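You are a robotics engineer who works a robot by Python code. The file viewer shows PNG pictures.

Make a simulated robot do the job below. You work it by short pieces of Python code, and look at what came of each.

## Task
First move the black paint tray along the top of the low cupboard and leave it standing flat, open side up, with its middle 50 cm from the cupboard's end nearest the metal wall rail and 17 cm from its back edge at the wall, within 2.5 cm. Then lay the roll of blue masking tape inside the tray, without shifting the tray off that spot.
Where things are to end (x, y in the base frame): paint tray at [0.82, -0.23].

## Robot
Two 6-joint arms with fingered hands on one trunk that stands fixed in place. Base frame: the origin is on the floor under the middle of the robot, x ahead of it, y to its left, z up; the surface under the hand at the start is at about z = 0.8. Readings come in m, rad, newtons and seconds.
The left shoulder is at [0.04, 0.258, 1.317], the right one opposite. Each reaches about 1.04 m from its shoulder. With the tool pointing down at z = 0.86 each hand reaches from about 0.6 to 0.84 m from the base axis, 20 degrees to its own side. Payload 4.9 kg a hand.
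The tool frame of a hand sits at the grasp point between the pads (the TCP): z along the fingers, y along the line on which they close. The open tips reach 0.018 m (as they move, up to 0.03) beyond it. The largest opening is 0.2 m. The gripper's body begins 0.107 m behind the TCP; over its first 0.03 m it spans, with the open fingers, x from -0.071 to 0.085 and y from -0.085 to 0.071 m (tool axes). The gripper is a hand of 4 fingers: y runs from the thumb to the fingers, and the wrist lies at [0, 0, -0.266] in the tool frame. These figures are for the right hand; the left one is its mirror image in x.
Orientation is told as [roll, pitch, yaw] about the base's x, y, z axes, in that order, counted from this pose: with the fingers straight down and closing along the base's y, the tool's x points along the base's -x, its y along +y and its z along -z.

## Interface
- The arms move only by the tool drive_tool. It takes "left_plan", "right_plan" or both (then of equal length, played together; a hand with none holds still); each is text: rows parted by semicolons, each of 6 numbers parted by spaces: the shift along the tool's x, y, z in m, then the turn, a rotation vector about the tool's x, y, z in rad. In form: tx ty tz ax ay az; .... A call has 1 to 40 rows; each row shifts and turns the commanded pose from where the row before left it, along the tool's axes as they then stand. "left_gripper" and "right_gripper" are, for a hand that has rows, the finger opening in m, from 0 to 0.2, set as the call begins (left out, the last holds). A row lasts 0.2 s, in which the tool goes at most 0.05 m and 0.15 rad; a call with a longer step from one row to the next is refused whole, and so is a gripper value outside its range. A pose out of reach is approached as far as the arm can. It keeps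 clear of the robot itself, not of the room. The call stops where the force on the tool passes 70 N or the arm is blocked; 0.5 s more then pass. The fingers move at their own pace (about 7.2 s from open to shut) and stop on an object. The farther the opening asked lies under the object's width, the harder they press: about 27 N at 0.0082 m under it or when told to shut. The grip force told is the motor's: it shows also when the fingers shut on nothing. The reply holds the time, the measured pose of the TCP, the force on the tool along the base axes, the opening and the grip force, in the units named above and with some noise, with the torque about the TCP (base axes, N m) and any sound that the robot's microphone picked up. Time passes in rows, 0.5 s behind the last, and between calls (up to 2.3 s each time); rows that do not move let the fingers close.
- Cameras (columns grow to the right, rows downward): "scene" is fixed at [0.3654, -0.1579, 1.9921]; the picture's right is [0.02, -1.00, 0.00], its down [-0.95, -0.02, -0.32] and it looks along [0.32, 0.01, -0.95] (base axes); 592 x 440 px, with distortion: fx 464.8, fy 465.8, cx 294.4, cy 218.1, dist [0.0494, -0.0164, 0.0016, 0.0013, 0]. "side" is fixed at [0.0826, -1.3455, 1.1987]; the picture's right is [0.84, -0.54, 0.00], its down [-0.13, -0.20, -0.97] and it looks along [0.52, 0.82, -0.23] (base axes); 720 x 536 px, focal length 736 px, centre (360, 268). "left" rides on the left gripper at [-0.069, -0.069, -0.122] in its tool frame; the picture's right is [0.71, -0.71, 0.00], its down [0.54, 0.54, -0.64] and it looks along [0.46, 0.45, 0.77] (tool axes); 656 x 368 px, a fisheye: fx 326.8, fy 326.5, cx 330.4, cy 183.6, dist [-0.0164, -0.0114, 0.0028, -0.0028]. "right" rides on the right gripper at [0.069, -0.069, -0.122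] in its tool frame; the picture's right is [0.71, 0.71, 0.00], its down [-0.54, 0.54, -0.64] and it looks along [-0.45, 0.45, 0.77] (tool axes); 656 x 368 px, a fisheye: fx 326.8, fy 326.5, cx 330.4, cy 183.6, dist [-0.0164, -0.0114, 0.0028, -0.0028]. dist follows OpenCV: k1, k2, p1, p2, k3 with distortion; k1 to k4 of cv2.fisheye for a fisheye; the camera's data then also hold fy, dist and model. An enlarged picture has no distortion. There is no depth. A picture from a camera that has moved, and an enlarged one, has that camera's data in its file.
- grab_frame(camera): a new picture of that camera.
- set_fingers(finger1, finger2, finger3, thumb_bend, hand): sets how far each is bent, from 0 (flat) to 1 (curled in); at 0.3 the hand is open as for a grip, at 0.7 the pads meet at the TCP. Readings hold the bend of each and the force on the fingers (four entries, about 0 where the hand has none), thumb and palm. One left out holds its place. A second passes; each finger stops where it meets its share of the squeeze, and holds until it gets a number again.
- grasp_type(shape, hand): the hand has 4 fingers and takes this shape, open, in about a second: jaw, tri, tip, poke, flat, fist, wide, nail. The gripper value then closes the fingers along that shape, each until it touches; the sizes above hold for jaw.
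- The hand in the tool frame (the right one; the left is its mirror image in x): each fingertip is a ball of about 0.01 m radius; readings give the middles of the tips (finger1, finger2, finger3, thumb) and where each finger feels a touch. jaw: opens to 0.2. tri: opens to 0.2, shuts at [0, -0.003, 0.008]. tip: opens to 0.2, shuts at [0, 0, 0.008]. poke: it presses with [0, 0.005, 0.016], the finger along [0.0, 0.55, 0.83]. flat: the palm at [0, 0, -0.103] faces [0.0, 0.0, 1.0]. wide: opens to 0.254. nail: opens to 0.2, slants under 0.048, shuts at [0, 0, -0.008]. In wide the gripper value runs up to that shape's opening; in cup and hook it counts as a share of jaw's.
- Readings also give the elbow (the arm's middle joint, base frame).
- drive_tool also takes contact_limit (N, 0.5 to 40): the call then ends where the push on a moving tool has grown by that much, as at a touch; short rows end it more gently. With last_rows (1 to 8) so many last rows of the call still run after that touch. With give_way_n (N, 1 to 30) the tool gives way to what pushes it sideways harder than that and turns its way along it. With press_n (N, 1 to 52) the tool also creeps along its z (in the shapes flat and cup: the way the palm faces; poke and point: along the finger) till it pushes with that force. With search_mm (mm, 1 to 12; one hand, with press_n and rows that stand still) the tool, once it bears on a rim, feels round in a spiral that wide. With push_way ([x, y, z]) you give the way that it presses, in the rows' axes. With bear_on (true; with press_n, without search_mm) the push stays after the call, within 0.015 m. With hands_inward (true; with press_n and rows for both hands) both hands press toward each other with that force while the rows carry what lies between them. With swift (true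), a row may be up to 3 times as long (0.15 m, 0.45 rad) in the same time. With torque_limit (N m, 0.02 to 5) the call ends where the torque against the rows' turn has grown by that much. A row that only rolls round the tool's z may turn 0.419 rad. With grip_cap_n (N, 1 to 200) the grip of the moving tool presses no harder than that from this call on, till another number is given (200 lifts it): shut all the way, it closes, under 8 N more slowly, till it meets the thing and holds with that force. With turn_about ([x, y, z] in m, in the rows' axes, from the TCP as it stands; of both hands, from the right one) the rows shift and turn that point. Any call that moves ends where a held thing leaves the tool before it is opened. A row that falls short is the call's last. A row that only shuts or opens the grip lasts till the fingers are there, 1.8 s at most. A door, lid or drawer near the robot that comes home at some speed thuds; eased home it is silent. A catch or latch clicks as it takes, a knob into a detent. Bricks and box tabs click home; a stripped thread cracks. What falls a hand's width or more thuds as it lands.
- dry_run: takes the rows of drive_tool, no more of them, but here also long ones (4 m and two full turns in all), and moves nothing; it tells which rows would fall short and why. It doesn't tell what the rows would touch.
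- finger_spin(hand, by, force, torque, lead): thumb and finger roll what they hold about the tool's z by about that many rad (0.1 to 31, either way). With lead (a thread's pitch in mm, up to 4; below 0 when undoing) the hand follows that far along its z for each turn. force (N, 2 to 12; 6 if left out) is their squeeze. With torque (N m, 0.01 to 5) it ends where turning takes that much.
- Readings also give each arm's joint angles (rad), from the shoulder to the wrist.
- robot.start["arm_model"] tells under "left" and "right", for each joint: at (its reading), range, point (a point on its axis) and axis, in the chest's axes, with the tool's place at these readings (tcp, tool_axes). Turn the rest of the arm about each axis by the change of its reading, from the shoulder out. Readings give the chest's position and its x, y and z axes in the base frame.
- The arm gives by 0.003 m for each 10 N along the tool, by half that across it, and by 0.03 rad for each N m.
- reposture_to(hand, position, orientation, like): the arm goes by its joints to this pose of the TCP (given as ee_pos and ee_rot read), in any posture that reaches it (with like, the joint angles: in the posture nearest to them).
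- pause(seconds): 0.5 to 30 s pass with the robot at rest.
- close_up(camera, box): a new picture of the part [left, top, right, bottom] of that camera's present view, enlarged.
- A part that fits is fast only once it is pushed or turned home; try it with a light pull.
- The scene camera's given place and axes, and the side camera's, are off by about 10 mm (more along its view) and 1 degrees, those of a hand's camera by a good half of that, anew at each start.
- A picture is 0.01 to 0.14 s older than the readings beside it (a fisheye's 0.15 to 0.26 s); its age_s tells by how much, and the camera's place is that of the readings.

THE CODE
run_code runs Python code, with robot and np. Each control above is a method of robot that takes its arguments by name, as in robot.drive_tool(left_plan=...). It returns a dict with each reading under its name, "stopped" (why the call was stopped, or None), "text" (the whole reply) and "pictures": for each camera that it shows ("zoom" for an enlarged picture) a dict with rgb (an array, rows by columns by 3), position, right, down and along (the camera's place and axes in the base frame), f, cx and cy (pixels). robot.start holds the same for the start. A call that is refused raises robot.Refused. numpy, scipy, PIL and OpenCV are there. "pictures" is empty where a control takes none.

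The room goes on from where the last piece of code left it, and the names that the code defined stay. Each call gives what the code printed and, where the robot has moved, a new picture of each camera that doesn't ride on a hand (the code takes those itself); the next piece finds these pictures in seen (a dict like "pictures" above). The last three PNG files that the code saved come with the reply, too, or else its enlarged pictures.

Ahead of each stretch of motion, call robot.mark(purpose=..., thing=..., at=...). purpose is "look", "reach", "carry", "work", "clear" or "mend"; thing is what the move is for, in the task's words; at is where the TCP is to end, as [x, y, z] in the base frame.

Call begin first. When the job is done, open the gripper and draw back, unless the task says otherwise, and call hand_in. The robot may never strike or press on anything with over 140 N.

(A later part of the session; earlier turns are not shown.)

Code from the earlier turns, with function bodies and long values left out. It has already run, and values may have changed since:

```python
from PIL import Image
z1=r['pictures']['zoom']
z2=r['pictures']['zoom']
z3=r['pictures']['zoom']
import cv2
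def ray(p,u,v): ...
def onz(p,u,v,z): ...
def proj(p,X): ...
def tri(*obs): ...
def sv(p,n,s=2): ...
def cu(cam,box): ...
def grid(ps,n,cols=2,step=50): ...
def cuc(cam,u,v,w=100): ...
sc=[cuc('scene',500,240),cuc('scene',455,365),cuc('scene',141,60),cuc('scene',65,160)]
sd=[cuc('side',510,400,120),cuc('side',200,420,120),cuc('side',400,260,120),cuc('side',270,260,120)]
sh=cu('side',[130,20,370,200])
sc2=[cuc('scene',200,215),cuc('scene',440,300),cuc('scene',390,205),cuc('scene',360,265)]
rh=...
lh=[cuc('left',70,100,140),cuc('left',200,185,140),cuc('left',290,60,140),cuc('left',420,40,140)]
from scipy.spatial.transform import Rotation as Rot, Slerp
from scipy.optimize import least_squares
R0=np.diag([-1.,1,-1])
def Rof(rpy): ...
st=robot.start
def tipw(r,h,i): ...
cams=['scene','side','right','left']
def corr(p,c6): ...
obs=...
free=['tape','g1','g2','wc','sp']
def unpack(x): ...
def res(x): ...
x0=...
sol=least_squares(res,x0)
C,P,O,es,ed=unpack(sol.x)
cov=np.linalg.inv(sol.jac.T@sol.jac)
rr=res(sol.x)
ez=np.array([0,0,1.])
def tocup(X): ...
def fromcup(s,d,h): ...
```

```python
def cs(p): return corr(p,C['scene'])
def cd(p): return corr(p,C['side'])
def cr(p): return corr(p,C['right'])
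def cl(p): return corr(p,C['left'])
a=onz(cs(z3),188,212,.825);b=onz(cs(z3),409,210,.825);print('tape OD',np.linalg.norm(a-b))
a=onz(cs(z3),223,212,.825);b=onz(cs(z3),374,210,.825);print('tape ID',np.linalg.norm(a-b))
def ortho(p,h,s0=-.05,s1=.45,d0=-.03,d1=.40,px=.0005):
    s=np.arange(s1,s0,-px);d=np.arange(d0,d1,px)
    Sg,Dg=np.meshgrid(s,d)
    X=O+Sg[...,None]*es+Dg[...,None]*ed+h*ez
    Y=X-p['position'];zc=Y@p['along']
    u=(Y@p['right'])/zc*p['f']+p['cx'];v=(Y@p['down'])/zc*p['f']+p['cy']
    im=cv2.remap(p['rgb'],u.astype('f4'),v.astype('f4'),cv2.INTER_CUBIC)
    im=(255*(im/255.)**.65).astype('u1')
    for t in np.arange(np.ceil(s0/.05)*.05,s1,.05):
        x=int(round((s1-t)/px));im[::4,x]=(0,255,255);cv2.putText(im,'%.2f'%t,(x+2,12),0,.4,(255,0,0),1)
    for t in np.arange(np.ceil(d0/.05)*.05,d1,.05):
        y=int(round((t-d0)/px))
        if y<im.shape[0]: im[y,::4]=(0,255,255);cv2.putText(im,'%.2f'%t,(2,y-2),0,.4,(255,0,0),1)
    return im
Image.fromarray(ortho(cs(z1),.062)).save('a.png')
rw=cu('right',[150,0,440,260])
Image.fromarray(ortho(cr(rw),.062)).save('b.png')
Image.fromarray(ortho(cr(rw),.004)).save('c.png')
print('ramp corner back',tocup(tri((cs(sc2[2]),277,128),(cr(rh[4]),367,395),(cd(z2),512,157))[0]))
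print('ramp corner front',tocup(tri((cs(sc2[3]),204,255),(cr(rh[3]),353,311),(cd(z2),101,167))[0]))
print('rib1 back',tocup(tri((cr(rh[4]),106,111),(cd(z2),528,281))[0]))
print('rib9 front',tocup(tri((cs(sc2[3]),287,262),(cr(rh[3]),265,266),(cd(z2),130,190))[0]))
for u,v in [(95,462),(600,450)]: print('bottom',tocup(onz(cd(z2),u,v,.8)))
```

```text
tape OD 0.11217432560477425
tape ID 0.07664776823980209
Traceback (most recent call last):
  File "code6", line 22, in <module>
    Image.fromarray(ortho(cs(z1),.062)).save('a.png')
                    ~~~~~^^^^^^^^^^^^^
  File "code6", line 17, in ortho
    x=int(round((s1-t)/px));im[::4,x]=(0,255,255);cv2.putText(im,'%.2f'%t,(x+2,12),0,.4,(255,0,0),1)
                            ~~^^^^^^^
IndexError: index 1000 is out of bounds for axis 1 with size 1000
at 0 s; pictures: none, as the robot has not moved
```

```python
def ortho(p,h,s0=-.04,s1=.44,d0=-.03,d1=.40,px=.0005):
    s=np.arange(s1,s0,-px);d=np.arange(d0,d1,px)
    Sg,Dg=np.meshgrid(s,d)
    X=O+Sg[...,None]*es+Dg[...,None]*ed+h*ez
    Y=X-p['position'];zc=Y@p['along']
    u=(Y@p['right'])/zc*p['f']+p['cx'];v=(Y@p['down'])/zc*p['f']+p['cy']
    im=cv2.remap(p['rgb'],u.astype('f4'),v.astype('f4'),cv2.INTER_CUBIC)
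    im=(255*(im/255.)**.65).astype('u1')
    for t in np.arange(np.ceil(s0/.05)*.05,s1,.05):
        x=int(round((s1-t)/px))
        if x<im.shape[1]: im[::4,x]=(0,255,255);cv2.putText(im,'%.2f'%t,(x+2,12),0,.4,(255,0,0),1)
    for t in np.arange(np.ceil(d0/.05)*.05,d1,.05):
        y=int(round((t-d0)/px))
        if y<im.shape[0]: im[y,::4]=(0,255,255);cv2.putText(im,'%.2f'%t,(2,y-2),0,.4,(255,0,0),1)
    return im
Image.fromarray(ortho(cs(z1),.062)).save('a.png')
rw=cu('right',[150,0,440,260])
Image.fromarray(ortho(cr(rw),.062)).save('b.png')
Image.fromarray(ortho(cr(rw),.004)).save('c.png')
print('ramp corner back',tocup(tri((cs(sc2[2]),277,128),(cr(rh[4]),367,395),(cd(z2),512,157))[0]))
print('ramp corner front',tocup(tri((cs(sc2[3]),204,255),(cr(rh[3]),353,311),(cd(z2),101,167))[0]))
print('rib1 back',tocup(tri((cr(rh[4]),106,111),(cd(z2),528,281))[0]))
print('rib9 front',tocup(tri((cs(sc2[3]),287,262),(cr(rh[3]),265,266),(cd(z2),130,190))[0]))
for u,v in [(95,462),(600,450)]: print('bottom',tocup(onz(cd(z2),u,v,.8)))
```

```text
ramp corner back [0.3309 0.0659 0.0538]
ramp corner front [0.3282 0.3184 0.0555]
rib1 back [0.166  0.0836 0.0326]
rib9 front [0.2956 0.3017 0.0494]
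bottom [ 0.0257  0.3135 -0.0002]
bottom [ 0.021   0.0739 -0.0002]
at 0 s; pictures: a.png, b.png, c.png
```

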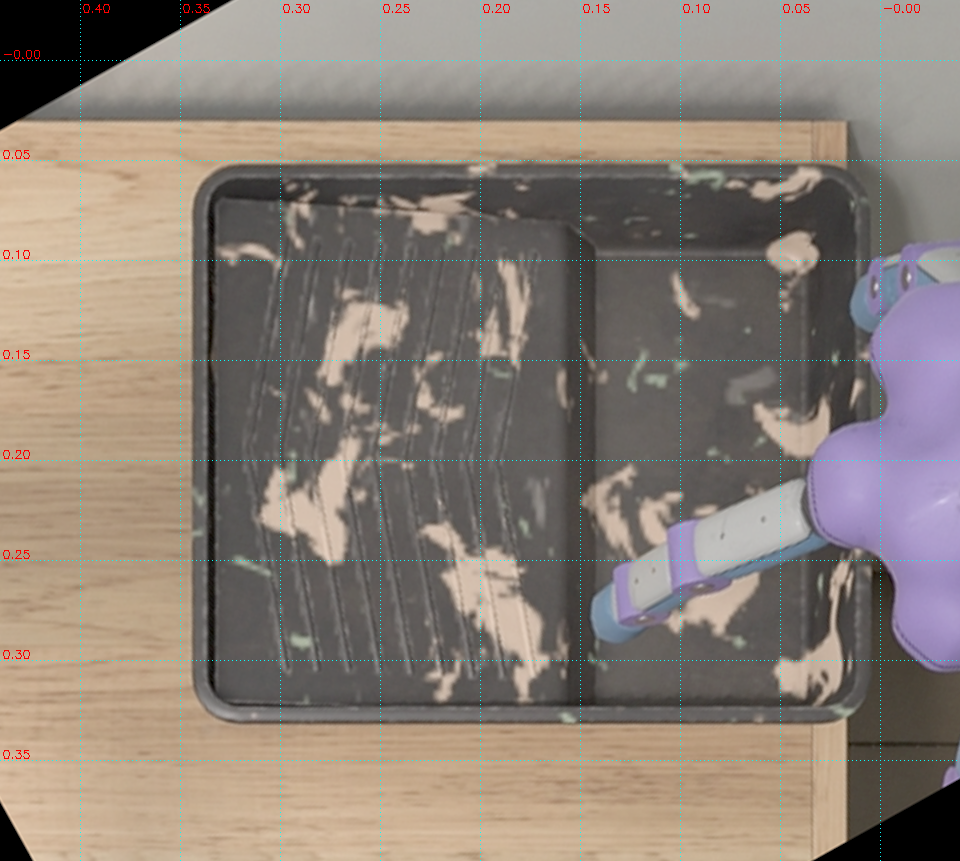

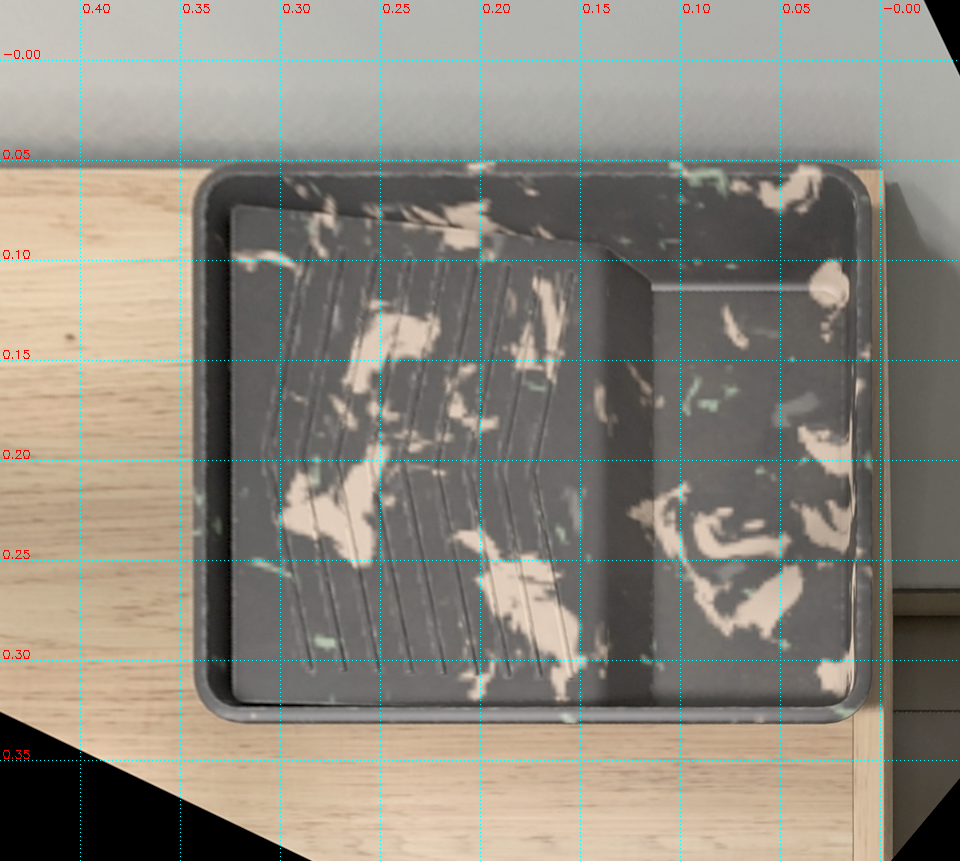

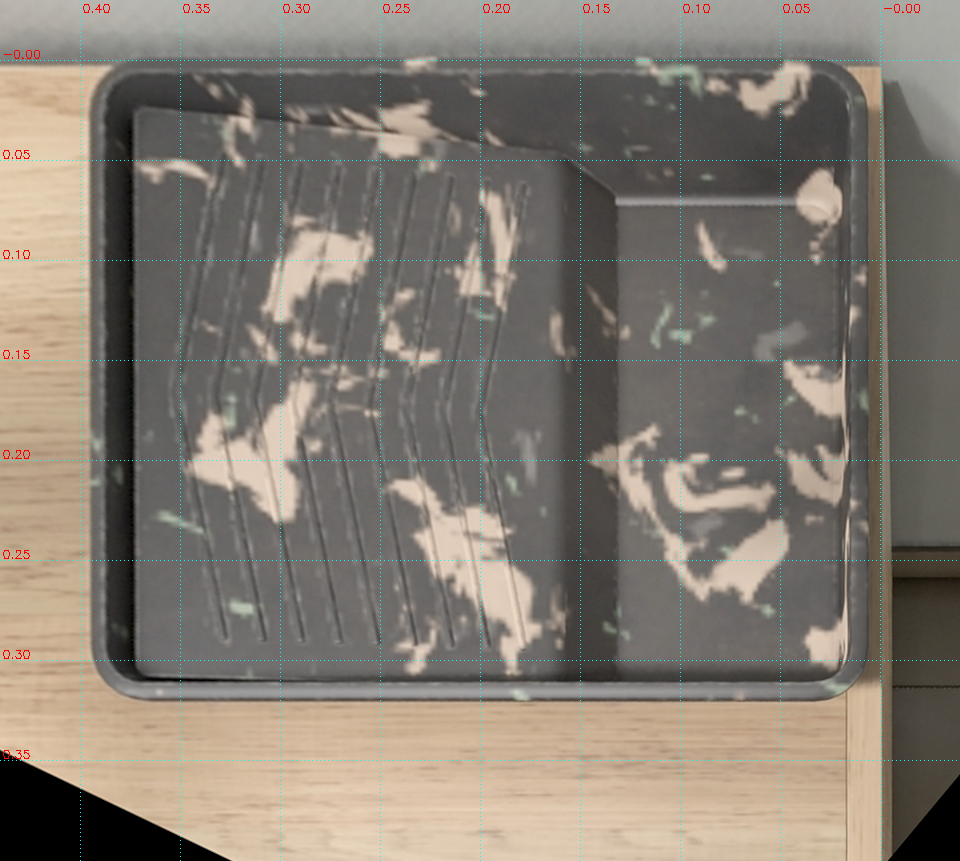

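```python
AM=st['arm_model'];CH=np.array([0,0,1.3165])
def fk(q,h='right',allp=False):
    m=AM[h];R=np.eye(3);t=np.zeros(3);pts=[];axs=[]
    for i in range(7):
        p=np.array(m['point'][i]);a=np.array(m['axis'][i])
        pts.append(R@p+t+CH);axs.append(R@a)
        if np.linalg.norm(a)>0:
            Ri=Rot.from_rotvec(a/np.linalg.norm(a)*(q[i]-m['at'][i])).as_matrix()
            t=R@(p-Ri@p)+t;R=R@Ri
    T=R@np.array(m['tcp'])+t+CH;Rt=R@np.array(m['tool_axes']).T
    return (T,Rt,pts,axs) if allp else (T,Rt)
idx=[0,1,3,4,5,6];RG=np.array(AM['right']['range'])
def ik(p,R,q0,h='right'):
    def f(x):
        q=np.zeros(7);q[idx]=x;T,Rt=fk(q,h);return np.r_[T-p,.3*Rot.from_matrix(Rt@R.T).as_rotvec()]
    s=least_squares(f,np.clip(np.array(q0)[idx],RG[idx,0]+1e-4,RG[idx,1]-1e-4),bounds=(RG[idx,0],RG[idx,1]))
    q=np.zeros(7);q[idx]=s.x;return q,np.linalg.norm(s.fun)
q0=np.array(st['right_joint angles']);print(fk(q0))
SH=np.array([.04,-.2581,1.3165])
for e in [.035,.1,.2,.3,.4,.5,.6]:
    q=q0.copy();q[3]=e;print(e,np.linalg.norm(fk(q,allp=True)[2][5]-SH))
TP=P['tape'].copy();print('tape dist',np.linalg.norm(TP-[0,0,.012]-SH),np.linalg.norm((TP-SH)[:2]))
# rail and wall
rl=cu('right',[0,110,100,210]);rs=cu('side',[520,180,680,300])
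grid([rl,rs],'a.png')
fs=cu('side',[135,35,255,170]);grid([fs],'b.png',1)
# finger joints from the side picture, on the tool's x-z plane
pe=np.array(st['right_ee_pos']);Re=Rof(st['right_ee_rot'])
for n,u,v,y in [('b',213,92,0),('k1',124,227,-.012),('k2',96,331,-.011),('t',93,397,0),('end',93,421,0),('b',507,92,0),('k1',601,222,-.012),('k2',636,323,-.011),('end',644,410,0)]:
    o,d=ray(cd(sh),u,v);o=Re.T@(o-pe);d=Re.T@d;print(n,o+d*(y-o[1])/d[1])
```

```text
(array([ 0.4591, -0.5228,  1.1371]), array([[-0.9142,  0.4053,  0.0001],
       [ 0.4053,  0.9142, -0.0006],
       [-0.0003, -0.0005, -1.    ]]))
0.035 0.77209114913129
0.1 0.7733718701060156
0.2 0.7737486743680401
0.3 0.7721934601466761
0.4 0.7687101264945586
0.5 0.7633074067709084
0.6 0.7559988475668182
tape dist 1.0624191408000598 0.935621109114124
b [ 0.0563  0.     -0.1081]
k1 [ 0.0922 -0.012  -0.0575]
k2 [ 0.1055 -0.011  -0.0181]
t [0.1097 0.     0.0081]
end [0.1103 0.     0.0176]
b [-0.0577  0.     -0.1081]
k1 [-0.0928 -0.012  -0.0578]
k2 [-0.1065 -0.011  -0.0181]
end [-0.1108  0.      0.0178]
at 0 s; pictures: a.png, b.png
```

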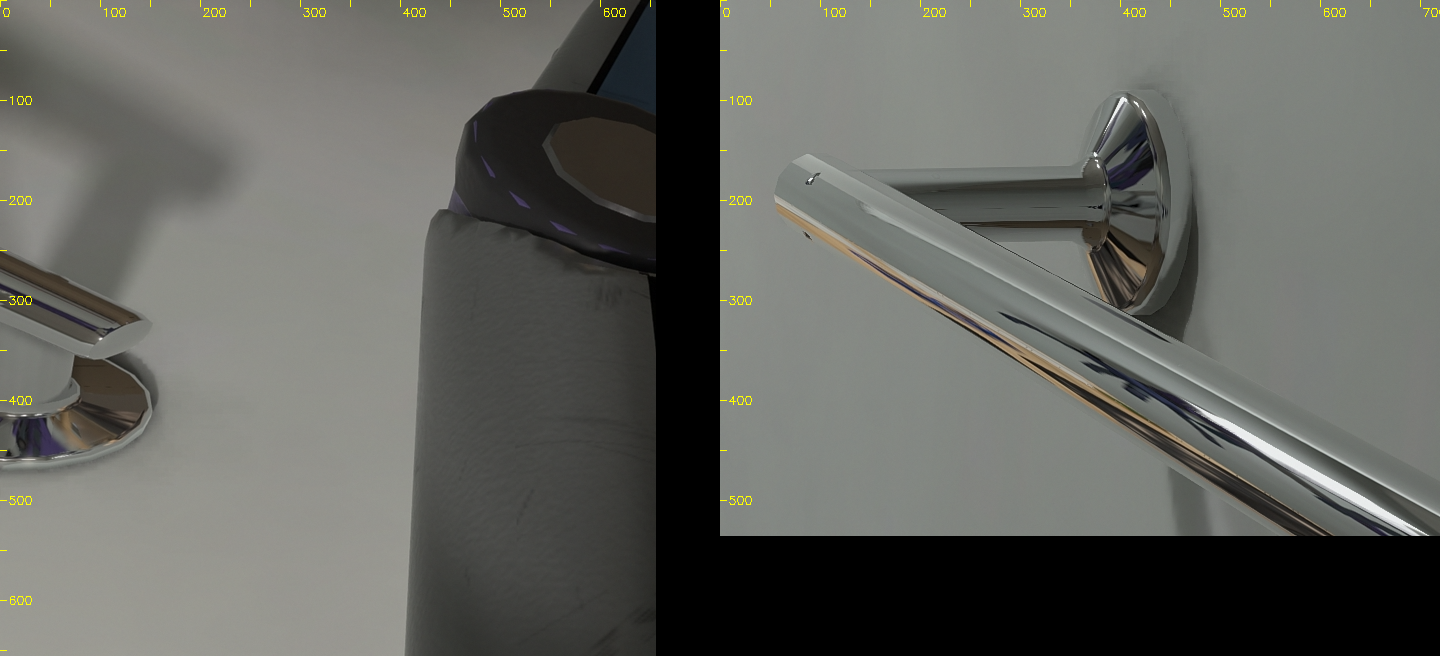

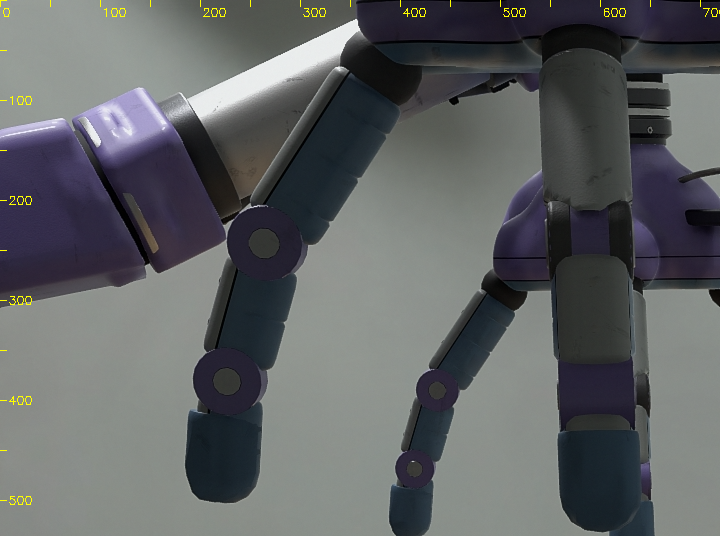

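```python
print('rail end',tocup(tri((cr(rl),120,338),(cd(rs),85,182))[0]),'mount',tocup(tri((cr(rl),40,405),(cd(rs),420,200))[0]))
FB=np.array([.057,-.108]);FP=np.array([[.057,-.108],[.0925,-.0577],[.106,-.018],[.1095,.008]])
def finger(r):
    c0=np.arctan2(.0525,.116);L=np.hypot(.0525,.116);c=np.arcsin((r-.057)/L);a=c-c0
    M=np.array([[np.cos(a),np.sin(a)],[-np.sin(a),np.cos(a)]]);return FB+(FP-FB)@M.T
DIRS=np.array([[1,0],[0,1],[-1,0],[0,-1.]])
def handpts(rs_,h='right'):
    out=[];sx=1 if h=='right' else -1
    for k,(dv,r) in enumerate(zip(DIRS,rs_)):
        f=finger(r)
        for i,(n,rad) in enumerate([(4,.013),(3,.012),(3,.011)]):
            for t in np.linspace(0,1,n+1)[1:]:
                p=f[i]*(1-t)+f[i+1]*t;out.append([sx*dv[0]*p[0],dv[1]*p[0],p[1],rad,k])
        out.append([sx*dv[0]*.045,dv[1]*.045,-.125,.026,4])
    out+=[[0,0,-.15,.05,4],[0,0,-.2,.05,4],[0,0,-.266,.07,4],[sx*.071,-.071,-.135,.025,5]]
    return np.array(out)
def world(hp,p,R): w=hp.copy();w[:,:3]=p+hp[:,:3]@R.T;return w
def armpts(q,h='right'):
    T,R,pts,ax=fk(q,h,True);o=[]
    for t in np.linspace(0,1,10): o.append(np.r_[pts[3]*(1-t)+pts[5]*t,.06 if t<.4 else .045,6])
    return np.array(o)
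LW=np.vstack([world(handpts([.11]*4,'left'),np.array(st['left_ee_pos']),Rof(st['left_ee_rot'])),armpts(st['left_joint angles'],'left')])
def clear(w):
    dd=(w[:,:3]-O)@ed-w[:,3]
    dl=np.linalg.norm(w[:,None,:3]-LW[None,:,:3],axis=2)-w[:,None,3]-LW[None,:,3]
    return round(dd.min(),3),round(dl.min(),3)
u=(TP-SH);u[2]=0;u/=np.linalg.norm(u);az0=np.arctan2(u[1],u[0]);print(u,az0)
f1=finger(.146);print(f1)
HK=np.array([f1[3,0],0,f1[3,1]])
def hookR(e,az,rho,hk=None):
    hk=HK if hk is None else hk
    v=hk-[0,0,-.266];off=np.arctan2(v[0],v[2]);th=np.radians(e)+off
    R=Rot.from_euler('z',az).as_matrix()@Rot.from_euler('y',-th).as_matrix()@R0
    return R@Rot.from_rotvec(v/np.linalg.norm(v)*np.radians(-rho)).as_matrix()
for e in [42,45,48]:
  for rho in [0,12,25]:
    R=hookR(e,az0,rho);tip=np.r_[(TP-.018*u)[:2],.825];p=tip-R@HK;W=p-.266*R[:,2]
    out=[]
    for seed in ([1,0,0,.5,-1.5,.5,1.5],[1,0,0,.5,1.5,-.5,-1.5]):
        q,er=ik(p,R,seed);out.append((q.round(2),round(er,4)))
    dl=R@np.array([f1[3,0]-f1[2,0],0,f1[3,1]-f1[2,1]])
    print(e,rho,'reach',round(np.linalg.norm(W-SH),4),'slope',np.degrees(np.arcsin(-dl[2]/np.linalg.norm(dl))).round(),clear(world(handpts([.146,.03,.146,.03]),p,R)),clear(world(handpts([.146,.02,.02,.02]),p,R)),out)
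```

```text
rail end [-0.145   0.0566  0.2748] mount [-0.1623 -0.0102  0.272 ]
[0.9941 0.1081 0.    ] 0.10833638238721129
[[ 0.057  -0.108 ]
 [ 0.1076 -0.0729]
 [ 0.1338 -0.0402]
 [ 0.146  -0.0169]]
42 0 reach 0.7756 slope 45.0 (np.float64(-0.001), np.float64(0.066)) (np.float64(0.007), np.float64(0.066)) [(array([ 1.13, -0.1 ,  0.  ,  0.15, -2.86,  0.02,  1.24]), np.float64(0.0021)), (array([ 1.12, -0.1 ,  0.  ,  0.17,  0.12, -0.03, -1.72]), np.float64(0.002))]
42 12 reach 0.7756 slope 45.0 (np.float64(0.014), np.float64(0.066)) (np.float64(0.023), np.float64(0.066)) [(array([ 1.12, -0.1 ,  0.  ,  0.17, -1.96,  0.13,  0.09]), np.float64(0.002)), (array([ 1.12, -0.1 ,  0.  ,  0.17,  1.25, -0.13, -2.98]), np.float64(0.002))]
42 25 reach 0.7756 slope 46.0 (np.float64(0.036), np.float64(0.066)) (np.float64(0.045), np.float64(0.066)) [(array([ 1.12, -0.1 ,  0.  ,  0.17, -1.98,  0.26, -0.15]), np.float64(0.002)), (array([ 1.08, -0.1 ,  0.  ,  0.25,  1.15, -0.28, -3.  ]), np.float64(0.0026))]
45 0 reach 0.7692 slope 42.0 (np.float64(0.004), np.float64(0.063)) (np.float64(0.012), np.float64(0.063)) [(array([ 1.  , -0.1 ,  0.  ,  0.36, -2.86,  0.05,  1.21]), np.float64(0.0016)), (array([ 0.99, -0.1 ,  0.  ,  0.38,  0.15, -0.07, -1.75]), np.float64(0.0))]
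45 12 reach 0.7692 slope 42.0 (np.float64(0.02), np.float64(0.063)) (np.float64(0.029), np.float64(0.063)) [(array([ 0.99, -0.1 ,  0.  ,  0.38, -2.19,  0.15,  0.3 ]), np.float64(0.0)), (array([ 0.99, -0.1 ,  0.  ,  0.38,  1.03, -0.15, -2.76]), np.float64(0.0))]
45 25 reach 0.7692 slope 43.0 (np.float64(0.041), np.float64(0.063)) (np.float64(0.051), np.float64(0.063)) [(array([ 0.99, -0.1 ,  0.  ,  0.38, -2.11,  0.29, -0.04]), np.float64(0.0)), (array([ 0.98, -0.1 ,  0.  ,  0.4 ,  1.14, -0.29, -3.  ]), np.float64(0.0007))]
48 0 reach 0.7638 slope 39.0 (np.float64(0.01), np.float64(0.063)) (np.float64(0.018), np.float64(0.063)) [(array([ 0.91, -0.1 ,  0.  ,  0.49, -2.82,  0.05,  1.16]), np.float64(0.0)), (array([ 0.91, -0.1 ,  0.  ,  0.49,  0.35, -0.05, -1.96]), np.float64(0.0))]
48 12 reach 0.7638 slope 39.0 (np.float64(0.026), np.float64(0.063)) (np.float64(0.035), np.float64(0.063)) [(array([ 0.91, -0.1 ,  0.  ,  0.49, -2.04,  0.15,  0.15]), np.float64(0.0)), (array([ 0.91, -0.1 ,  0.  ,  0.49,  1.17, -0.15, -2.91]), np.float64(0.0))]
48 25 reach 0.7638 slope 40.0 (np.float64(0.047), np.float64(0.063)) (np.float64(0.056), np.float64(0.063)) [(array([ 0.91, -0.1 ,  0.  ,  0.49, -2.03,  0.28, -0.12]), np.float64(0.0)), (array([ 0.89, -0.11,  0.  ,  0.53,  1.14, -0.29, -3.  ]), np.float64(0.0032))]
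at 0 s; pictures: none, as the robot has not moved
```

```python
def rpy(R): return Rot.from_matrix(R@R0.T).as_euler('xyz')
def rows(poses,p,R):
    out=[]
    for p2,R2 in poses:
        out.append(np.r_[R.T@(p2-p),Rot.from_matrix(R.T@R2).as_rotvec()]);p,R=p2,R2
    return np.array(out)
def txt(rw): return '; '.join(' '.join('%.5f'%v for v in r) for r in rw)
YC=-sol.x[27]
def Ryaw(y,tilt=0,taz=None):
    taz=y if taz is None else taz
    ax=np.array([np.sin(taz),-np.cos(taz),0])
    return Rot.from_rotvec(ax*np.radians(tilt)).as_matrix()@Rof([0,0,y])
RH=hookR(46,az0,30);tipH=np.r_[(TP-.018*u)[:2],.825];pH=tipH-RH@HK
print(pH,rpy(RH))
poses={'hook':(pH,RH),
'dragend':(fromcup(.43,.40,.02)-hookR(20,az0,10)@HK,hookR(20,az0,10)),
'push0':(fromcup(-.02,.191,.063),Ryaw(YC+np.pi/2)),
'push0hi':(fromcup(-.02,.191,.13),Ryaw(YC+np.pi/2)),
'push1':(fromcup(.32,.17,.063),Ryaw(YC+np.pi/2)),
'pick':(fromcup(.45,.38,.032),Ryaw(YC+.35)),
'pickhi':(fromcup(.45,.38,.11),Ryaw(YC+.35)),
'place':(fromcup(.403,.19,.036),Ryaw(YC+1.2))}
for n,(p,R) in poses.items():
    print(n,p.round(3),[(q.round(2),round(e,4)) for q,e in (ik(p,R,s) for s in ([.7,0,0,1,-2.1,1.5,1],[.7,0,0,1,.8,-1.5,-1.5]))])
r=robot.dry_run(right_plan=txt(rows([(pH+[-.05,0,.06],RH),(pH,RH)],pe,Re)));print(r['text'])
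def jl(q1,hp):
    T0=fk(q0)[0];T1=fk(q1)[0];d=(T1-T0)/np.linalg.norm(T1-T0)
    for t in np.linspace(0,1,11):
        q=q0+(q1-q0)*t;T,R=fk(q);w=np.vstack([world(hp,T,R),armpts(q)]);v=T-T0
        print(round(t,1),tocup(T).round(3),'dev',round(np.linalg.norm(v-d*np.clip(v@d,0,np.linalg.norm(T1-T0))),3),clear(w),'low',round((w[:,2]-w[:,3]).min(),3))
q1,e=ik(pH+[-.08,0,.08],RH,[.7,0,0,1,-2.1,.5,0]);print(q1,e);jl(q1,handpts([.11]*4))
```

```text
[ 0.9831 -0.0879  0.9499] [-0.902  -1.0946  1.3337]
hook [ 0.983 -0.088  0.95 ] [(array([ 0.96, -0.1 ,  0.  ,  0.42, -2.11,  0.34, -0.14]), np.float64(0.0)), (array([ 0.93, -0.11,  0.  ,  0.48,  1.1 , -0.35, -3.  ]), np.float64(0.0031))]
dragend [ 0.688 -0.142  0.921] [(array([ 0.06,  0.08,  0.  ,  1.82, -2.86,  1.1 ,  0.79]), np.float64(0.0898)), (array([ 0.11, -0.25,  0.  ,  1.88,  0.36, -1.35, -1.58]), np.float64(0.0))]
push0 [ 0.55  -0.671  0.863] [(array([ 0.29,  0.92,  0.  ,  1.26, -2.86,  1.96, -0.38]), np.float64(0.0279)), (array([ 0.44,  0.82,  0.  ,  1.15,  1.45, -2.11, -2.22]), np.float64(0.0))]
push0hi [ 0.55  -0.671  0.93 ] [(array([ 0.32,  1.01,  0.  ,  1.35, -2.86,  2.09, -0.39]), np.float64(0.0279)), (array([ 0.48,  0.88,  0.  ,  1.23,  1.62, -2.29, -2.06]), np.float64(0.0))]
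push1 [ 0.734 -0.384  0.863] [(array([ 0.48,  0.5 ,  0.  ,  1.25, -2.86,  1.79, -0.19]), np.float64(0.1543)), (array([ 0.86,  0.19,  0.  ,  0.85,  0.86, -2.13, -2.03]), np.float64(0.0))]
pick [ 0.614 -0.169  0.832] [(array([ 0.13,  0.36,  0.  ,  1.71, -2.86,  1.85,  1.25]), np.float64(0.196)), (array([ 0.45, -0.2 ,  0.  ,  1.45,  0.75, -2.44, -0.45]), np.float64(0.0))]
pickhi [ 0.614 -0.169  0.91 ] [(array([ 0.16,  0.47,  0.  ,  1.89, -2.86,  2.02,  1.33]), np.float64(0.1975)), (array([ 0.51, -0.22,  0.  ,  1.55,  1.08, -2.86, -0.11]), np.float64(0.001))]
place [ 0.757 -0.302  0.836] [(array([ 0.61,  0.33,  0.  ,  0.99, -2.86,  1.65,  0.16]), np.float64(0.1758)), (array([ 0.93,  0.06,  0.  ,  0.67,  0.68, -1.96, -1.67]), np.float64(0.0))]
right hand would fall short: row 1, 2 (row 1: joint 2 at its end (1 is at the shoulder); short by 0.462 m and 1.187 rad; another posture of the arm reaches the last pose)
right fingertips at the last pose, as now bent (base frame): [[0.978, -0.134, 0.851], [0.942, 0.004, 0.909], [1.002, -0.037, 1.045], [1.038, -0.177, 0.987]]
[ 0.5996 -0.1326  0.      1.2283 -2.8623  0.7363  0.4144] 0.006803279574933805
0.0 [0.065 0.343 0.337] dev 0.0 (np.float64(0.223), np.float64(0.4)) low 1.118
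0.1 [0.077 0.288 0.316] dev 0.052 (np.float64(0.169), np.float64(0.393)) low 1.08
0.2 [0.094 0.237 0.293] dev 0.099 (np.float64(0.124), np.float64(0.387)) low 1.039
0.3 [0.119 0.192 0.268] dev 0.139 (np.float64(0.088), np.float64(0.376)) low 0.998
0.4 [0.154 0.154 0.242] dev 0.17 (np.float64(0.061), np.float64(0.356)) low 0.957
0.5 [0.204 0.124 0.216] dev 0.19 (np.float64(0.041), np.float64(0.328)) low 0.92
0.6 [0.268 0.104 0.194] dev 0.195 (np.float64(0.014), np.float64(0.29)) low 0.89
0.7 [0.349 0.096 0.18 ] dev 0.182 (np.float64(0.0), np.float64(0.243)) low 0.87
0.8 [0.443 0.102 0.179] dev 0.147 (np.float64(0.002), np.float64(0.189)) low 0.866
0.9 [0.549 0.124 0.194] dev 0.087 (np.float64(0.021), np.float64(0.12)) low 0.88
1.0 [0.661 0.165 0.228] dev 0.0 (np.float64(0.062), np.float64(0.035)) low 0.917
at 0 s; pictures: scene, side
```

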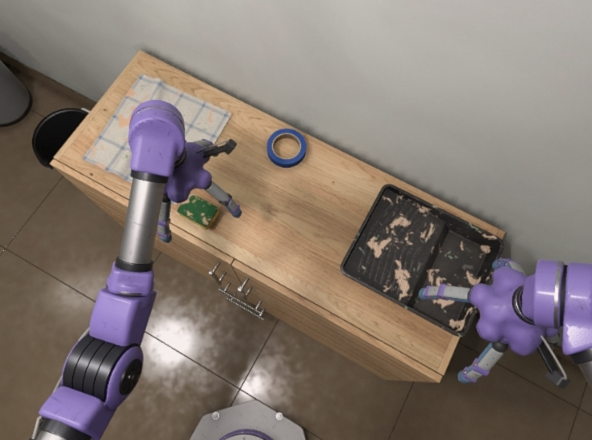

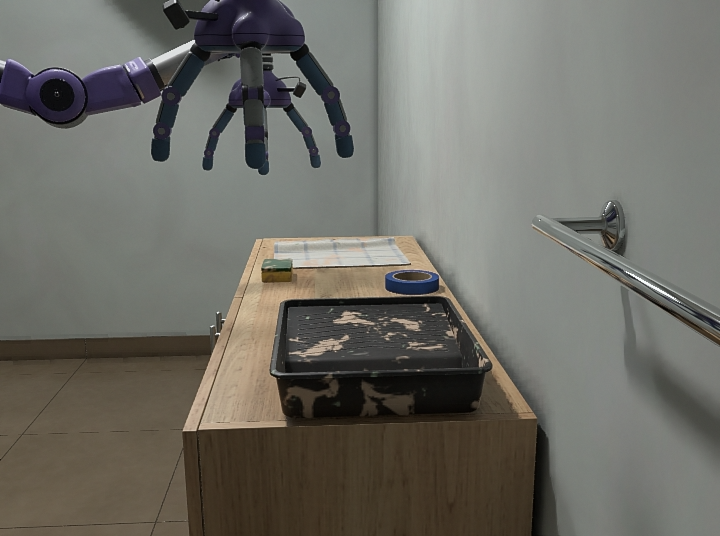

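```python
Z180=Rot.from_euler('z',np.pi).as_matrix()
HK3=HK*[-1,1,1]
def hook3(e,az,rho): return hookR(e,az,rho)@Z180
hp0=handpts([.11]*4)
def jl2(q1,hp):
    T0=fk(q0)[0];T1=fk(q1)[0];d=(T1-T0)/np.linalg.norm(T1-T0);dev=0;cw=9;cl_=9;low=9;L=0;Tp=T0;sink=0;Rp=fk(q0)[1];A=0
    for t in np.linspace(0,1,16):
        q=q0+(q1-q0)*t;T,R=fk(q);w=np.vstack([world(hp,T,R),armpts(q)]);v=T-T0
        dev=max(dev,np.linalg.norm(v-d*np.clip(v@d,0,np.linalg.norm(T1-T0))));c=clear(w);cw=min(cw,c[0]);cl_=min(cl_,c[1]);low=min(low,(w[:,2]-w[:,3]).min())
        L+=np.linalg.norm(T-Tp);Tp=T;sink=max(sink,min(T0[2],T1[2])-T[2]);A+=Rot.from_matrix(Rp.T@R).magnitude();Rp=R
    return np.round([dev,cw,cl_,low,sink,L,A],3)
print('dev wall left low sink len ang')
for back,lat,hh in [(.2,0,.12),(.2,.06,.12),(.2,.12,.14),(.28,.06,.14),(.28,.12,.16)]:
  for e,rho in [(30,10),(46,15),(46,30)]:
    tip=np.r_[(TP-back*u+lat*np.array([u[1],-u[0],0]))[:2],.8+hh]
    R=hook3(e,az0,rho);p=tip-R@HK3
    q,er=ik(p,R,[.5,0,0,1.5,.8,-1,1])
    print(back,lat,hh,e,rho,tocup(p).round(2),q.round(2),round(er,4),jl2(q,hp0))
for rho in [20,30,40]:
    R=hook3(46,az0,rho);p=tipH-R@HK3;q,er=ik(p,R,[.9,0,0,.5,.8,-.4,0]);print(rho,q.round(2),er,[clear(np.vstack([world(handpts([.146,r,.146,r]),p,R),armpts(q)])) for r in (.03,.05,.08)])
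```

```text
dev wall left low sink len ang
0.2 0 0.12 30 10 [0.59 0.18 0.24] [ 0.54 -0.15  0.    1.5   0.39 -1.19  1.59] 0.0 [ 0.27  -0.014  0.009  0.928  0.     0.946  4.023]
0.2 0 0.12 46 15 [0.57 0.22 0.25] [ 0.33 -0.16  0.    1.68  0.44 -0.86  1.25] 0.0 [0.204 0.046 0.018 0.911 0.    0.824 3.785]
0.2 0 0.12 46 30 [0.6  0.25 0.24] [ 0.33 -0.16  0.    1.68  0.61 -0.96  0.95] 0.0 [0.22  0.041 0.001 0.911 0.    0.881 3.812]
0.2 0.06 0.12 30 10 [0.54 0.15 0.24] [ 0.56 -0.01  0.    1.49  0.53 -1.19  1.58] 0.0 [ 0.281 -0.026  0.06   0.928  0.     0.953  4.02 ]
0.2 0.06 0.12 46 15 [0.52 0.18 0.25] [ 0.35  0.01  0.    1.67  0.59 -0.86  1.27] 0.0 [0.217 0.029 0.065 0.917 0.    0.827 3.758]
0.2 0.06 0.12 46 30 [0.55 0.21 0.24] [ 0.35  0.01  0.    1.67  0.76 -0.96  0.97] 0.0 [0.232 0.026 0.046 0.917 0.    0.88  3.784]
0.2 0.12 0.14 30 10 [0.49 0.11 0.26] [ 0.6   0.12  0.    1.47  0.68 -1.22  1.58] 0.0 [ 0.295 -0.038  0.114  0.948  0.     0.969  4.039]
0.2 0.12 0.14 46 15 [0.48 0.15 0.27] [ 0.39  0.17  0.    1.66  0.73 -0.88  1.31] 0.0 [0.23  0.012 0.12  0.928 0.    0.834 3.746]
0.2 0.12 0.14 46 30 [0.5  0.18 0.26] [ 0.39  0.17  0.    1.66  0.91 -0.98  1.01] 0.0 [0.245 0.009 0.092 0.928 0.    0.883 3.77 ]
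0.28 0.06 0.14 30 10 [0.49 0.21 0.26] [ 0.39  0.01  0.    1.8   0.6  -1.37  1.68] 0.0 [0.257 0.035 0.057 0.923 0.    0.889 4.009]
0.28 0.06 0.14 46 15 [0.48 0.25 0.27] [ 0.18  0.04  0.    1.96  0.61 -0.98  1.38] 0.0 [0.196 0.096 0.035 0.895 0.    0.763 3.709]
0.28 0.06 0.14 46 30 [0.5  0.28 0.26] [ 0.18  0.04  0.    1.96  0.77 -1.07  1.1 ] 0.0 [0.208 0.091 0.022 0.895 0.    0.807 3.715]
0.28 0.12 0.16 30 10 [0.44 0.18 0.28] [ 0.43  0.2   0.    1.78  0.77 -1.38  1.73] 0.0 [0.269 0.021 0.113 0.938 0.    0.896 3.986]
0.28 0.12 0.16 46 15 [0.43 0.21 0.29] [ 0.21  0.28  0.    1.94  0.74 -0.97  1.49] 0.0 [0.206 0.079 0.095 0.912 0.    0.756 3.636]
0.28 0.12 0.16 46 30 [0.45 0.24 0.28] [ 0.21  0.28  0.    1.94  0.92 -1.04  1.19] 0.0 [0.218 0.076 0.07  0.912 0.    0.795 3.637]
20 [ 0.96 -0.1   0.    0.43  1.16 -0.24  0.17] 3.6380110465263593e-10 [(np.float64(0.035), np.float64(0.031)), (np.float64(0.018), np.float64(0.031)), (np.float64(-0.003), np.float64(0.031))]
30 [ 0.96 -0.1   0.    0.43  1.2  -0.34  0.03] 3.69947989535252e-09 [(np.float64(0.052), np.float64(0.021)), (np.float64(0.035), np.float64(0.021)), (np.float64(0.013), np.float64(0.021))]
40 [ 0.96 -0.1   0.    0.43  1.19 -0.44 -0.06] 1.6162043527195033e-08 [(np.float64(0.071), np.float64(0.026)), (np.float64(0.054), np.float64(0.026)), (np.float64(0.031), np.float64(0.026))]
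at 0 s; pictures: none, as the robot has not moved
```

```python
HKx=np.array([.1095,0,.008]);HK2=np.array([0,.1095,.008])
Zm=Rot.from_euler('z',-np.pi/2).as_matrix();print(Zm@HK2)
def hook2(e,az,rho): return hookR(e,az,rho,HKx)@Zm
hpH=handpts([.022,.1095,.022,.022])
DL=np.array([0,.0035,.026]);DL/=np.linalg.norm(DL)
for e in [39,41,43]:
  for rho in [0,15,30]:
    R=hook2(e,az0,rho);tip=np.r_[(TP-.022*u)[:2],.827];p=tip-R@HK2;q,er=ik(p,R,[.9,0,0,.5,.8,-.4,-1])
    print(e,rho,'reach',np.linalg.norm(p-.266*R[:,2]-SH).round(4),'slope',np.degrees(np.arcsin(-(R@DL)[2])).round(),q.round(2),round(er,4),clear(np.vstack([world(hpH,p,R),armpts(q)])))
print('dev wall left low sink len ang')
for back,lat,hh in [(.10,0,.08),(.15,0,.10),(.2,0,.12),(.2,.05,.12),(.26,.03,.13)]:
  for e,rho in [(41,0),(50,0),(50,15)]:
    tip=np.r_[(TP-back*u+lat*np.array([u[1],-u[0],0]))[:2],.8+hh]
    R=hook2(e,az0,rho);p=tip-R@HK2
    q,er=ik(p,R,[.5,0,0,1.5,.8,-1,0])
    print(back,lat,hh,e,rho,tocup(p).round(2),q.round(2),round(er,4),jl2(q,hpH))
```

```text
[0.1095 0.     0.008 ]
39 0 reach 0.773 slope 37.0 [ 1.2  -0.11  0.    0.04 -0.07 -0.21 -3.  ] 0.0038 (np.float64(0.02), np.float64(0.067))
39 15 reach 0.773 slope 37.0 [ 1.19 -0.15  0.    0.03 -0.31 -0.19 -3.  ] 0.0332 (np.float64(0.035), np.float64(0.048))
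39 30 reach 0.773 slope 38.0 [ 1.18 -0.1   0.    0.1   0.69 -0.37  2.13] 0.0 (np.float64(0.054), np.float64(0.067))
41 0 reach 0.7679 slope 35.0 [ 1.01 -0.11  0.    0.4  -0.02 -0.36 -3.  ] 0.0058 (np.float64(0.023), np.float64(0.064))
41 15 reach 0.7679 slope 35.0 [ 1.18 -0.14  0.    0.03 -0.35 -0.13 -3.  ] 0.0308 (np.float64(0.038), np.float64(0.049))
41 30 reach 0.7679 slope 36.0 [ 1.2  -0.1   0.    0.03  0.84 -0.31  1.94] 0.0038 (np.float64(0.057), np.float64(0.064))
43 0 reach 0.7632 slope 33.0 [ 0.95 -0.11  0.    0.49 -0.03 -0.36 -3.  ] 0.0067 (np.float64(0.026), np.float64(0.062))
43 15 reach 0.7632 slope 33.0 [ 1.17 -0.14  0.    0.03 -0.38 -0.08 -3.  ] 0.0289 (np.float64(0.041), np.float64(0.053))
43 30 reach 0.7632 slope 34.0 [ 1.18 -0.1   0.    0.03  0.98 -0.28  1.78] 0.0085 (np.float64(0.059), np.float64(0.062))
dev wall left low sink len ang
0.1 0 0.08 41 0 [0.6  0.12 0.18] [ 0.63 -0.13  0.    1.18  2.86  0.85 -0.29] 0.0044 [ 0.349 -0.023  0.057  0.862  0.012  1.634  5.986]
0.1 0 0.08 50 0 [0.59 0.13 0.19] [ 0.51 -0.09  0.    1.26  0.34 -0.58  3.  ] 0.0214 [ 0.235 -0.036  0.084  0.864  0.     0.88   4.64 ]
0.1 0 0.08 50 15 [0.61 0.15 0.18] [ 0.52 -0.13  0.    1.28  0.36 -0.68  2.8 ] 0.0 [ 0.243 -0.032  0.069  0.869  0.     0.907  4.553]
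0.15 0 0.1 41 0 [0.57 0.16 0.2 ] [ 0.48 -0.07  0.    1.39  0.45 -0.82  3.  ] 0.0525 [ 0.248 -0.022  0.082  0.872  0.     0.906  4.692]
0.15 0 0.1 50 0 [0.56 0.18 0.21] [ 0.38 -0.1   0.    1.49  0.37 -0.68  3.  ] 0.029 [0.211 0.01  0.067 0.881 0.    0.826 4.608]
0.15 0 0.1 50 15 [0.58 0.19 0.2 ] [ 0.39 -0.14  0.    1.52  0.37 -0.81  2.84] 0.0 [0.221 0.014 0.045 0.889 0.    0.854 4.548]
0.2 0 0.12 41 0 [0.54 0.2  0.22] [ 0.33 -0.09  0.    1.62  0.44 -0.89  3.  ] 0.0624 [0.22  0.028 0.064 0.888 0.    0.841 4.632]
0.2 0 0.12 50 0 [0.53 0.22 0.23] [ 0.25 -0.12  0.    1.71  0.37 -0.76  3.  ] 0.0352 [0.19  0.058 0.059 0.899 0.    0.775 4.572]
0.2 0 0.12 50 15 [0.55 0.23 0.22] [ 0.28 -0.16  0.    1.73  0.39 -0.93  2.87] 0.0 [0.205 0.057 0.042 0.904 0.    0.814 4.548]
0.2 0.05 0.12 41 0 [0.5  0.17 0.22] [ 0.37  0.06  0.    1.57  0.6  -0.89  3.  ] 0.0626 [0.238 0.003 0.121 0.886 0.    0.862 4.644]
0.2 0.05 0.12 50 0 [0.49 0.19 0.23] [ 0.27  0.04  0.    1.67  0.53 -0.74  3.  ] 0.0393 [0.206 0.036 0.113 0.896 0.    0.788 4.56 ]
0.2 0.05 0.12 50 15 [0.51 0.2  0.22] [ 0.29 -0.02  0.    1.72  0.51 -0.93  2.91] 0.0 [0.217 0.042 0.092 0.908 0.    0.817 4.53 ]
0.26 0.03 0.13 41 0 [0.48 0.23 0.23] [ 0.18 -0.05  0.    1.83  0.46 -0.92  3.  ] 0.0727 [0.201 0.075 0.084 0.893 0.    0.779 4.552]
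0.26 0.03 0.13 50 0 [0.47 0.25 0.24] [ 0.1  -0.07  0.    1.9   0.42 -0.78  3.  ] 0.045 [0.178 0.103 0.082 0.889 0.    0.726 4.503]
0.26 0.03 0.13 50 15 [0.49 0.26 0.23] [ 0.15 -0.07  0.    1.93  0.49 -1.02  2.93] 0.0 [0.198 0.096 0.075 0.892 0.    0.774 4.513]
at 0 s; pictures: none, as the robot has not moved
```

```python
def hook1(e,az,rho): return hookR(e,az,rho,HKx)
hpH=handpts([.1095,.022,.022,.022])
DL=np.array([.0035,0,.026]);DL/=np.linalg.norm(DL)
for e in [40,41,43]:
  for rho in [0,10,20]:
    R=hook1(e,az0,rho);tip=np.r_[(TP-.022*u)[:2],.827];p=tip-R@HKx;q,er=ik(p,R,[.9,0,0,.5,.4,-.4,-1.8])
    print(e,rho,'reach',np.linalg.norm(p-.266*R[:,2]-SH).round(4),'slope',np.degrees(np.arcsin(-(R@DL)[2])).round(),q.round(2),round(er,4),clear(np.vstack([world(hpH,p,R),armpts(q)])))
print('dev wall left low sink len ang')
for back,lat,hh in [(.15,0,.10),(.2,0,.12),(.2,.04,.14),(.26,.03,.15)]:
  for e,rho in [(25,0),(33,0),(41,0),(41,10),(50,0)]:
    tip=np.r_[(TP-back*u+lat*np.array([u[1],-u[0],0]))[:2],.8+hh]
    R=hook1(e,az0,rho);p=tip-R@HKx
    q,er=ik(p,R,[.5,0,0,1.5,.4,-1,-1.5])
    print(back,lat,hh,e,rho,tocup(p).round(2),q.round(2),round(er,4),jl2(q,hpH))
```

```text
40 0 reach 0.7704 slope 36.0 [ 1.04 -0.1   0.    0.35  0.07 -0.36 -1.51] 0.0 (np.float64(0.022), np.float64(0.065))
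40 10 reach 0.7704 slope 36.0 [ 1.04 -0.1   0.    0.35  0.27 -0.38 -1.86] 0.0 (np.float64(0.031), np.float64(0.065))
40 20 reach 0.7704 slope 37.0 [ 1.04 -0.1   0.    0.35  0.45 -0.42 -2.17] 0.0 (np.float64(0.042), np.float64(0.065))
41 0 reach 0.7679 slope 35.0 [ 1.   -0.1   0.    0.41  0.07 -0.37 -1.52] 0.0 (np.float64(0.023), np.float64(0.064))
41 10 reach 0.7679 slope 35.0 [ 1.   -0.1   0.    0.41  0.27 -0.39 -1.86] 0.0 (np.float64(0.032), np.float64(0.064))
41 20 reach 0.7679 slope 36.0 [ 1.   -0.1   0.    0.41  0.44 -0.42 -2.16] 0.0 (np.float64(0.044), np.float64(0.064))
43 0 reach 0.7632 slope 33.0 [ 0.94 -0.1   0.    0.5   0.08 -0.36 -1.53] 0.0 (np.float64(0.026), np.float64(0.062))
43 10 reach 0.7632 slope 33.0 [ 0.94 -0.1   0.    0.5   0.28 -0.38 -1.88] 0.0 (np.float64(0.035), np.float64(0.062))
43 20 reach 0.7632 slope 34.0 [ 0.94 -0.1   0.    0.5   0.45 -0.42 -2.18] 0.0 (np.float64(0.046), np.float64(0.062))
dev wall left low sink len ang
0.15 0 0.1 25 0 [0.59 0.14 0.19] [ 0.73 -0.13  0.    1.18  0.31 -1.29 -1.27] 0.0 [ 0.331 -0.058  0.068  0.889  0.     1.062  4.151]
0.15 0 0.1 33 0 [0.58 0.15 0.19] [ 0.61 -0.14  0.    1.33  0.27 -1.16 -1.34] 0.0 [ 0.29  -0.022  0.078  0.889  0.     0.973  3.989]
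0.15 0 0.1 41 0 [0.57 0.16 0.2 ] [ 0.5  -0.14  0.    1.44  0.24 -0.99 -1.42] 0.0 [0.251 0.014 0.066 0.889 0.    0.893 3.834]
0.15 0 0.1 41 10 [0.59 0.17 0.2 ] [ 0.5  -0.14  0.    1.44  0.33 -1.01 -1.63] 0.0 [0.257 0.013 0.055 0.889 0.    0.917 3.936]
0.15 0 0.1 50 0 [0.56 0.18 0.21] [ 0.39 -0.14  0.    1.52  0.22 -0.77 -1.52] 0.0 [0.21  0.052 0.057 0.889 0.    0.813 3.685]
0.2 0 0.12 25 0 [0.56 0.18 0.21] [ 0.61 -0.14  0.    1.43  0.36 -1.46 -1.23] 0.0 [ 0.308 -0.013  0.065  0.909  0.     1.013  4.24 ]
0.2 0 0.12 33 0 [0.55 0.19 0.21] [ 0.5  -0.15  0.    1.56  0.31 -1.31 -1.31] 0.0 [0.271 0.022 0.058 0.909 0.    0.931 4.071]
0.2 0 0.12 41 0 [0.54 0.2  0.22] [ 0.39 -0.16  0.    1.66  0.27 -1.12 -1.4 ] 0.0 [0.235 0.058 0.056 0.909 0.    0.855 3.91 ]
0.2 0 0.12 41 10 [0.56 0.21 0.22] [ 0.39 -0.16  0.    1.66  0.36 -1.14 -1.6 ] 0.0 [0.24  0.057 0.048 0.909 0.    0.877 4.001]
0.2 0 0.12 50 0 [0.53 0.22 0.23] [ 0.28 -0.16  0.    1.73  0.25 -0.89 -1.52] 0.0 [0.197 0.096 0.056 0.904 0.    0.779 3.756]
0.2 0.04 0.14 25 0 [0.53 0.16 0.23] [ 0.64 -0.06  0.    1.44  0.47 -1.52 -1.22] 0.0 [ 0.318 -0.022  0.106  0.929  0.     1.024  4.286]
0.2 0.04 0.14 33 0 [0.52 0.17 0.23] [ 0.53 -0.06  0.    1.57  0.43 -1.36 -1.29] 0.0 [0.282 0.012 0.1   0.929 0.    0.943 4.104]
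0.2 0.04 0.14 41 0 [0.51 0.18 0.24] [ 0.42 -0.05  0.    1.67  0.39 -1.18 -1.36] 0.0 [0.246 0.047 0.097 0.926 0.    0.866 3.93 ]
0.2 0.04 0.14 41 10 [0.52 0.19 0.24] [ 0.42 -0.05  0.    1.67  0.47 -1.2  -1.56] 0.0 [0.251 0.046 0.089 0.926 0.    0.885 4.017]
0.2 0.04 0.14 50 0 [0.5  0.19 0.25] [ 0.31 -0.05  0.    1.75  0.36 -0.95 -1.46] 0.0 [0.209 0.083 0.098 0.909 0.    0.787 3.756]
0.26 0.03 0.15 25 0 [0.5  0.21 0.24] [ 0.51 -0.08  0.    1.69  0.5  -1.67 -1.17] 0.0 [0.296 0.03  0.09  0.939 0.    0.977 4.334]
0.26 0.03 0.15 33 0 [0.49 0.22 0.24] [ 0.4  -0.08  0.    1.8   0.45 -1.49 -1.25] 0.0 [0.263 0.064 0.09  0.922 0.    0.9   4.148]
0.26 0.03 0.15 41 0 [0.48 0.23 0.25] [ 0.29 -0.08  0.    1.89  0.41 -1.29 -1.34] 0.0 [0.231 0.099 0.091 0.907 0.    0.828 3.97 ]
0.26 0.03 0.15 41 10 [0.5  0.25 0.25] [ 0.29 -0.08  0.    1.89  0.48 -1.31 -1.53] 0.0 [0.233 0.099 0.078 0.907 0.    0.844 4.049]
0.26 0.03 0.15 50 0 [0.47 0.25 0.26] [ 0.17 -0.07  0.    1.96  0.37 -1.04 -1.45] 0.0 [0.195 0.137 0.092 0.894 0.    0.752 3.793]
at 0 s; pictures: none, as the robot has not moved
```

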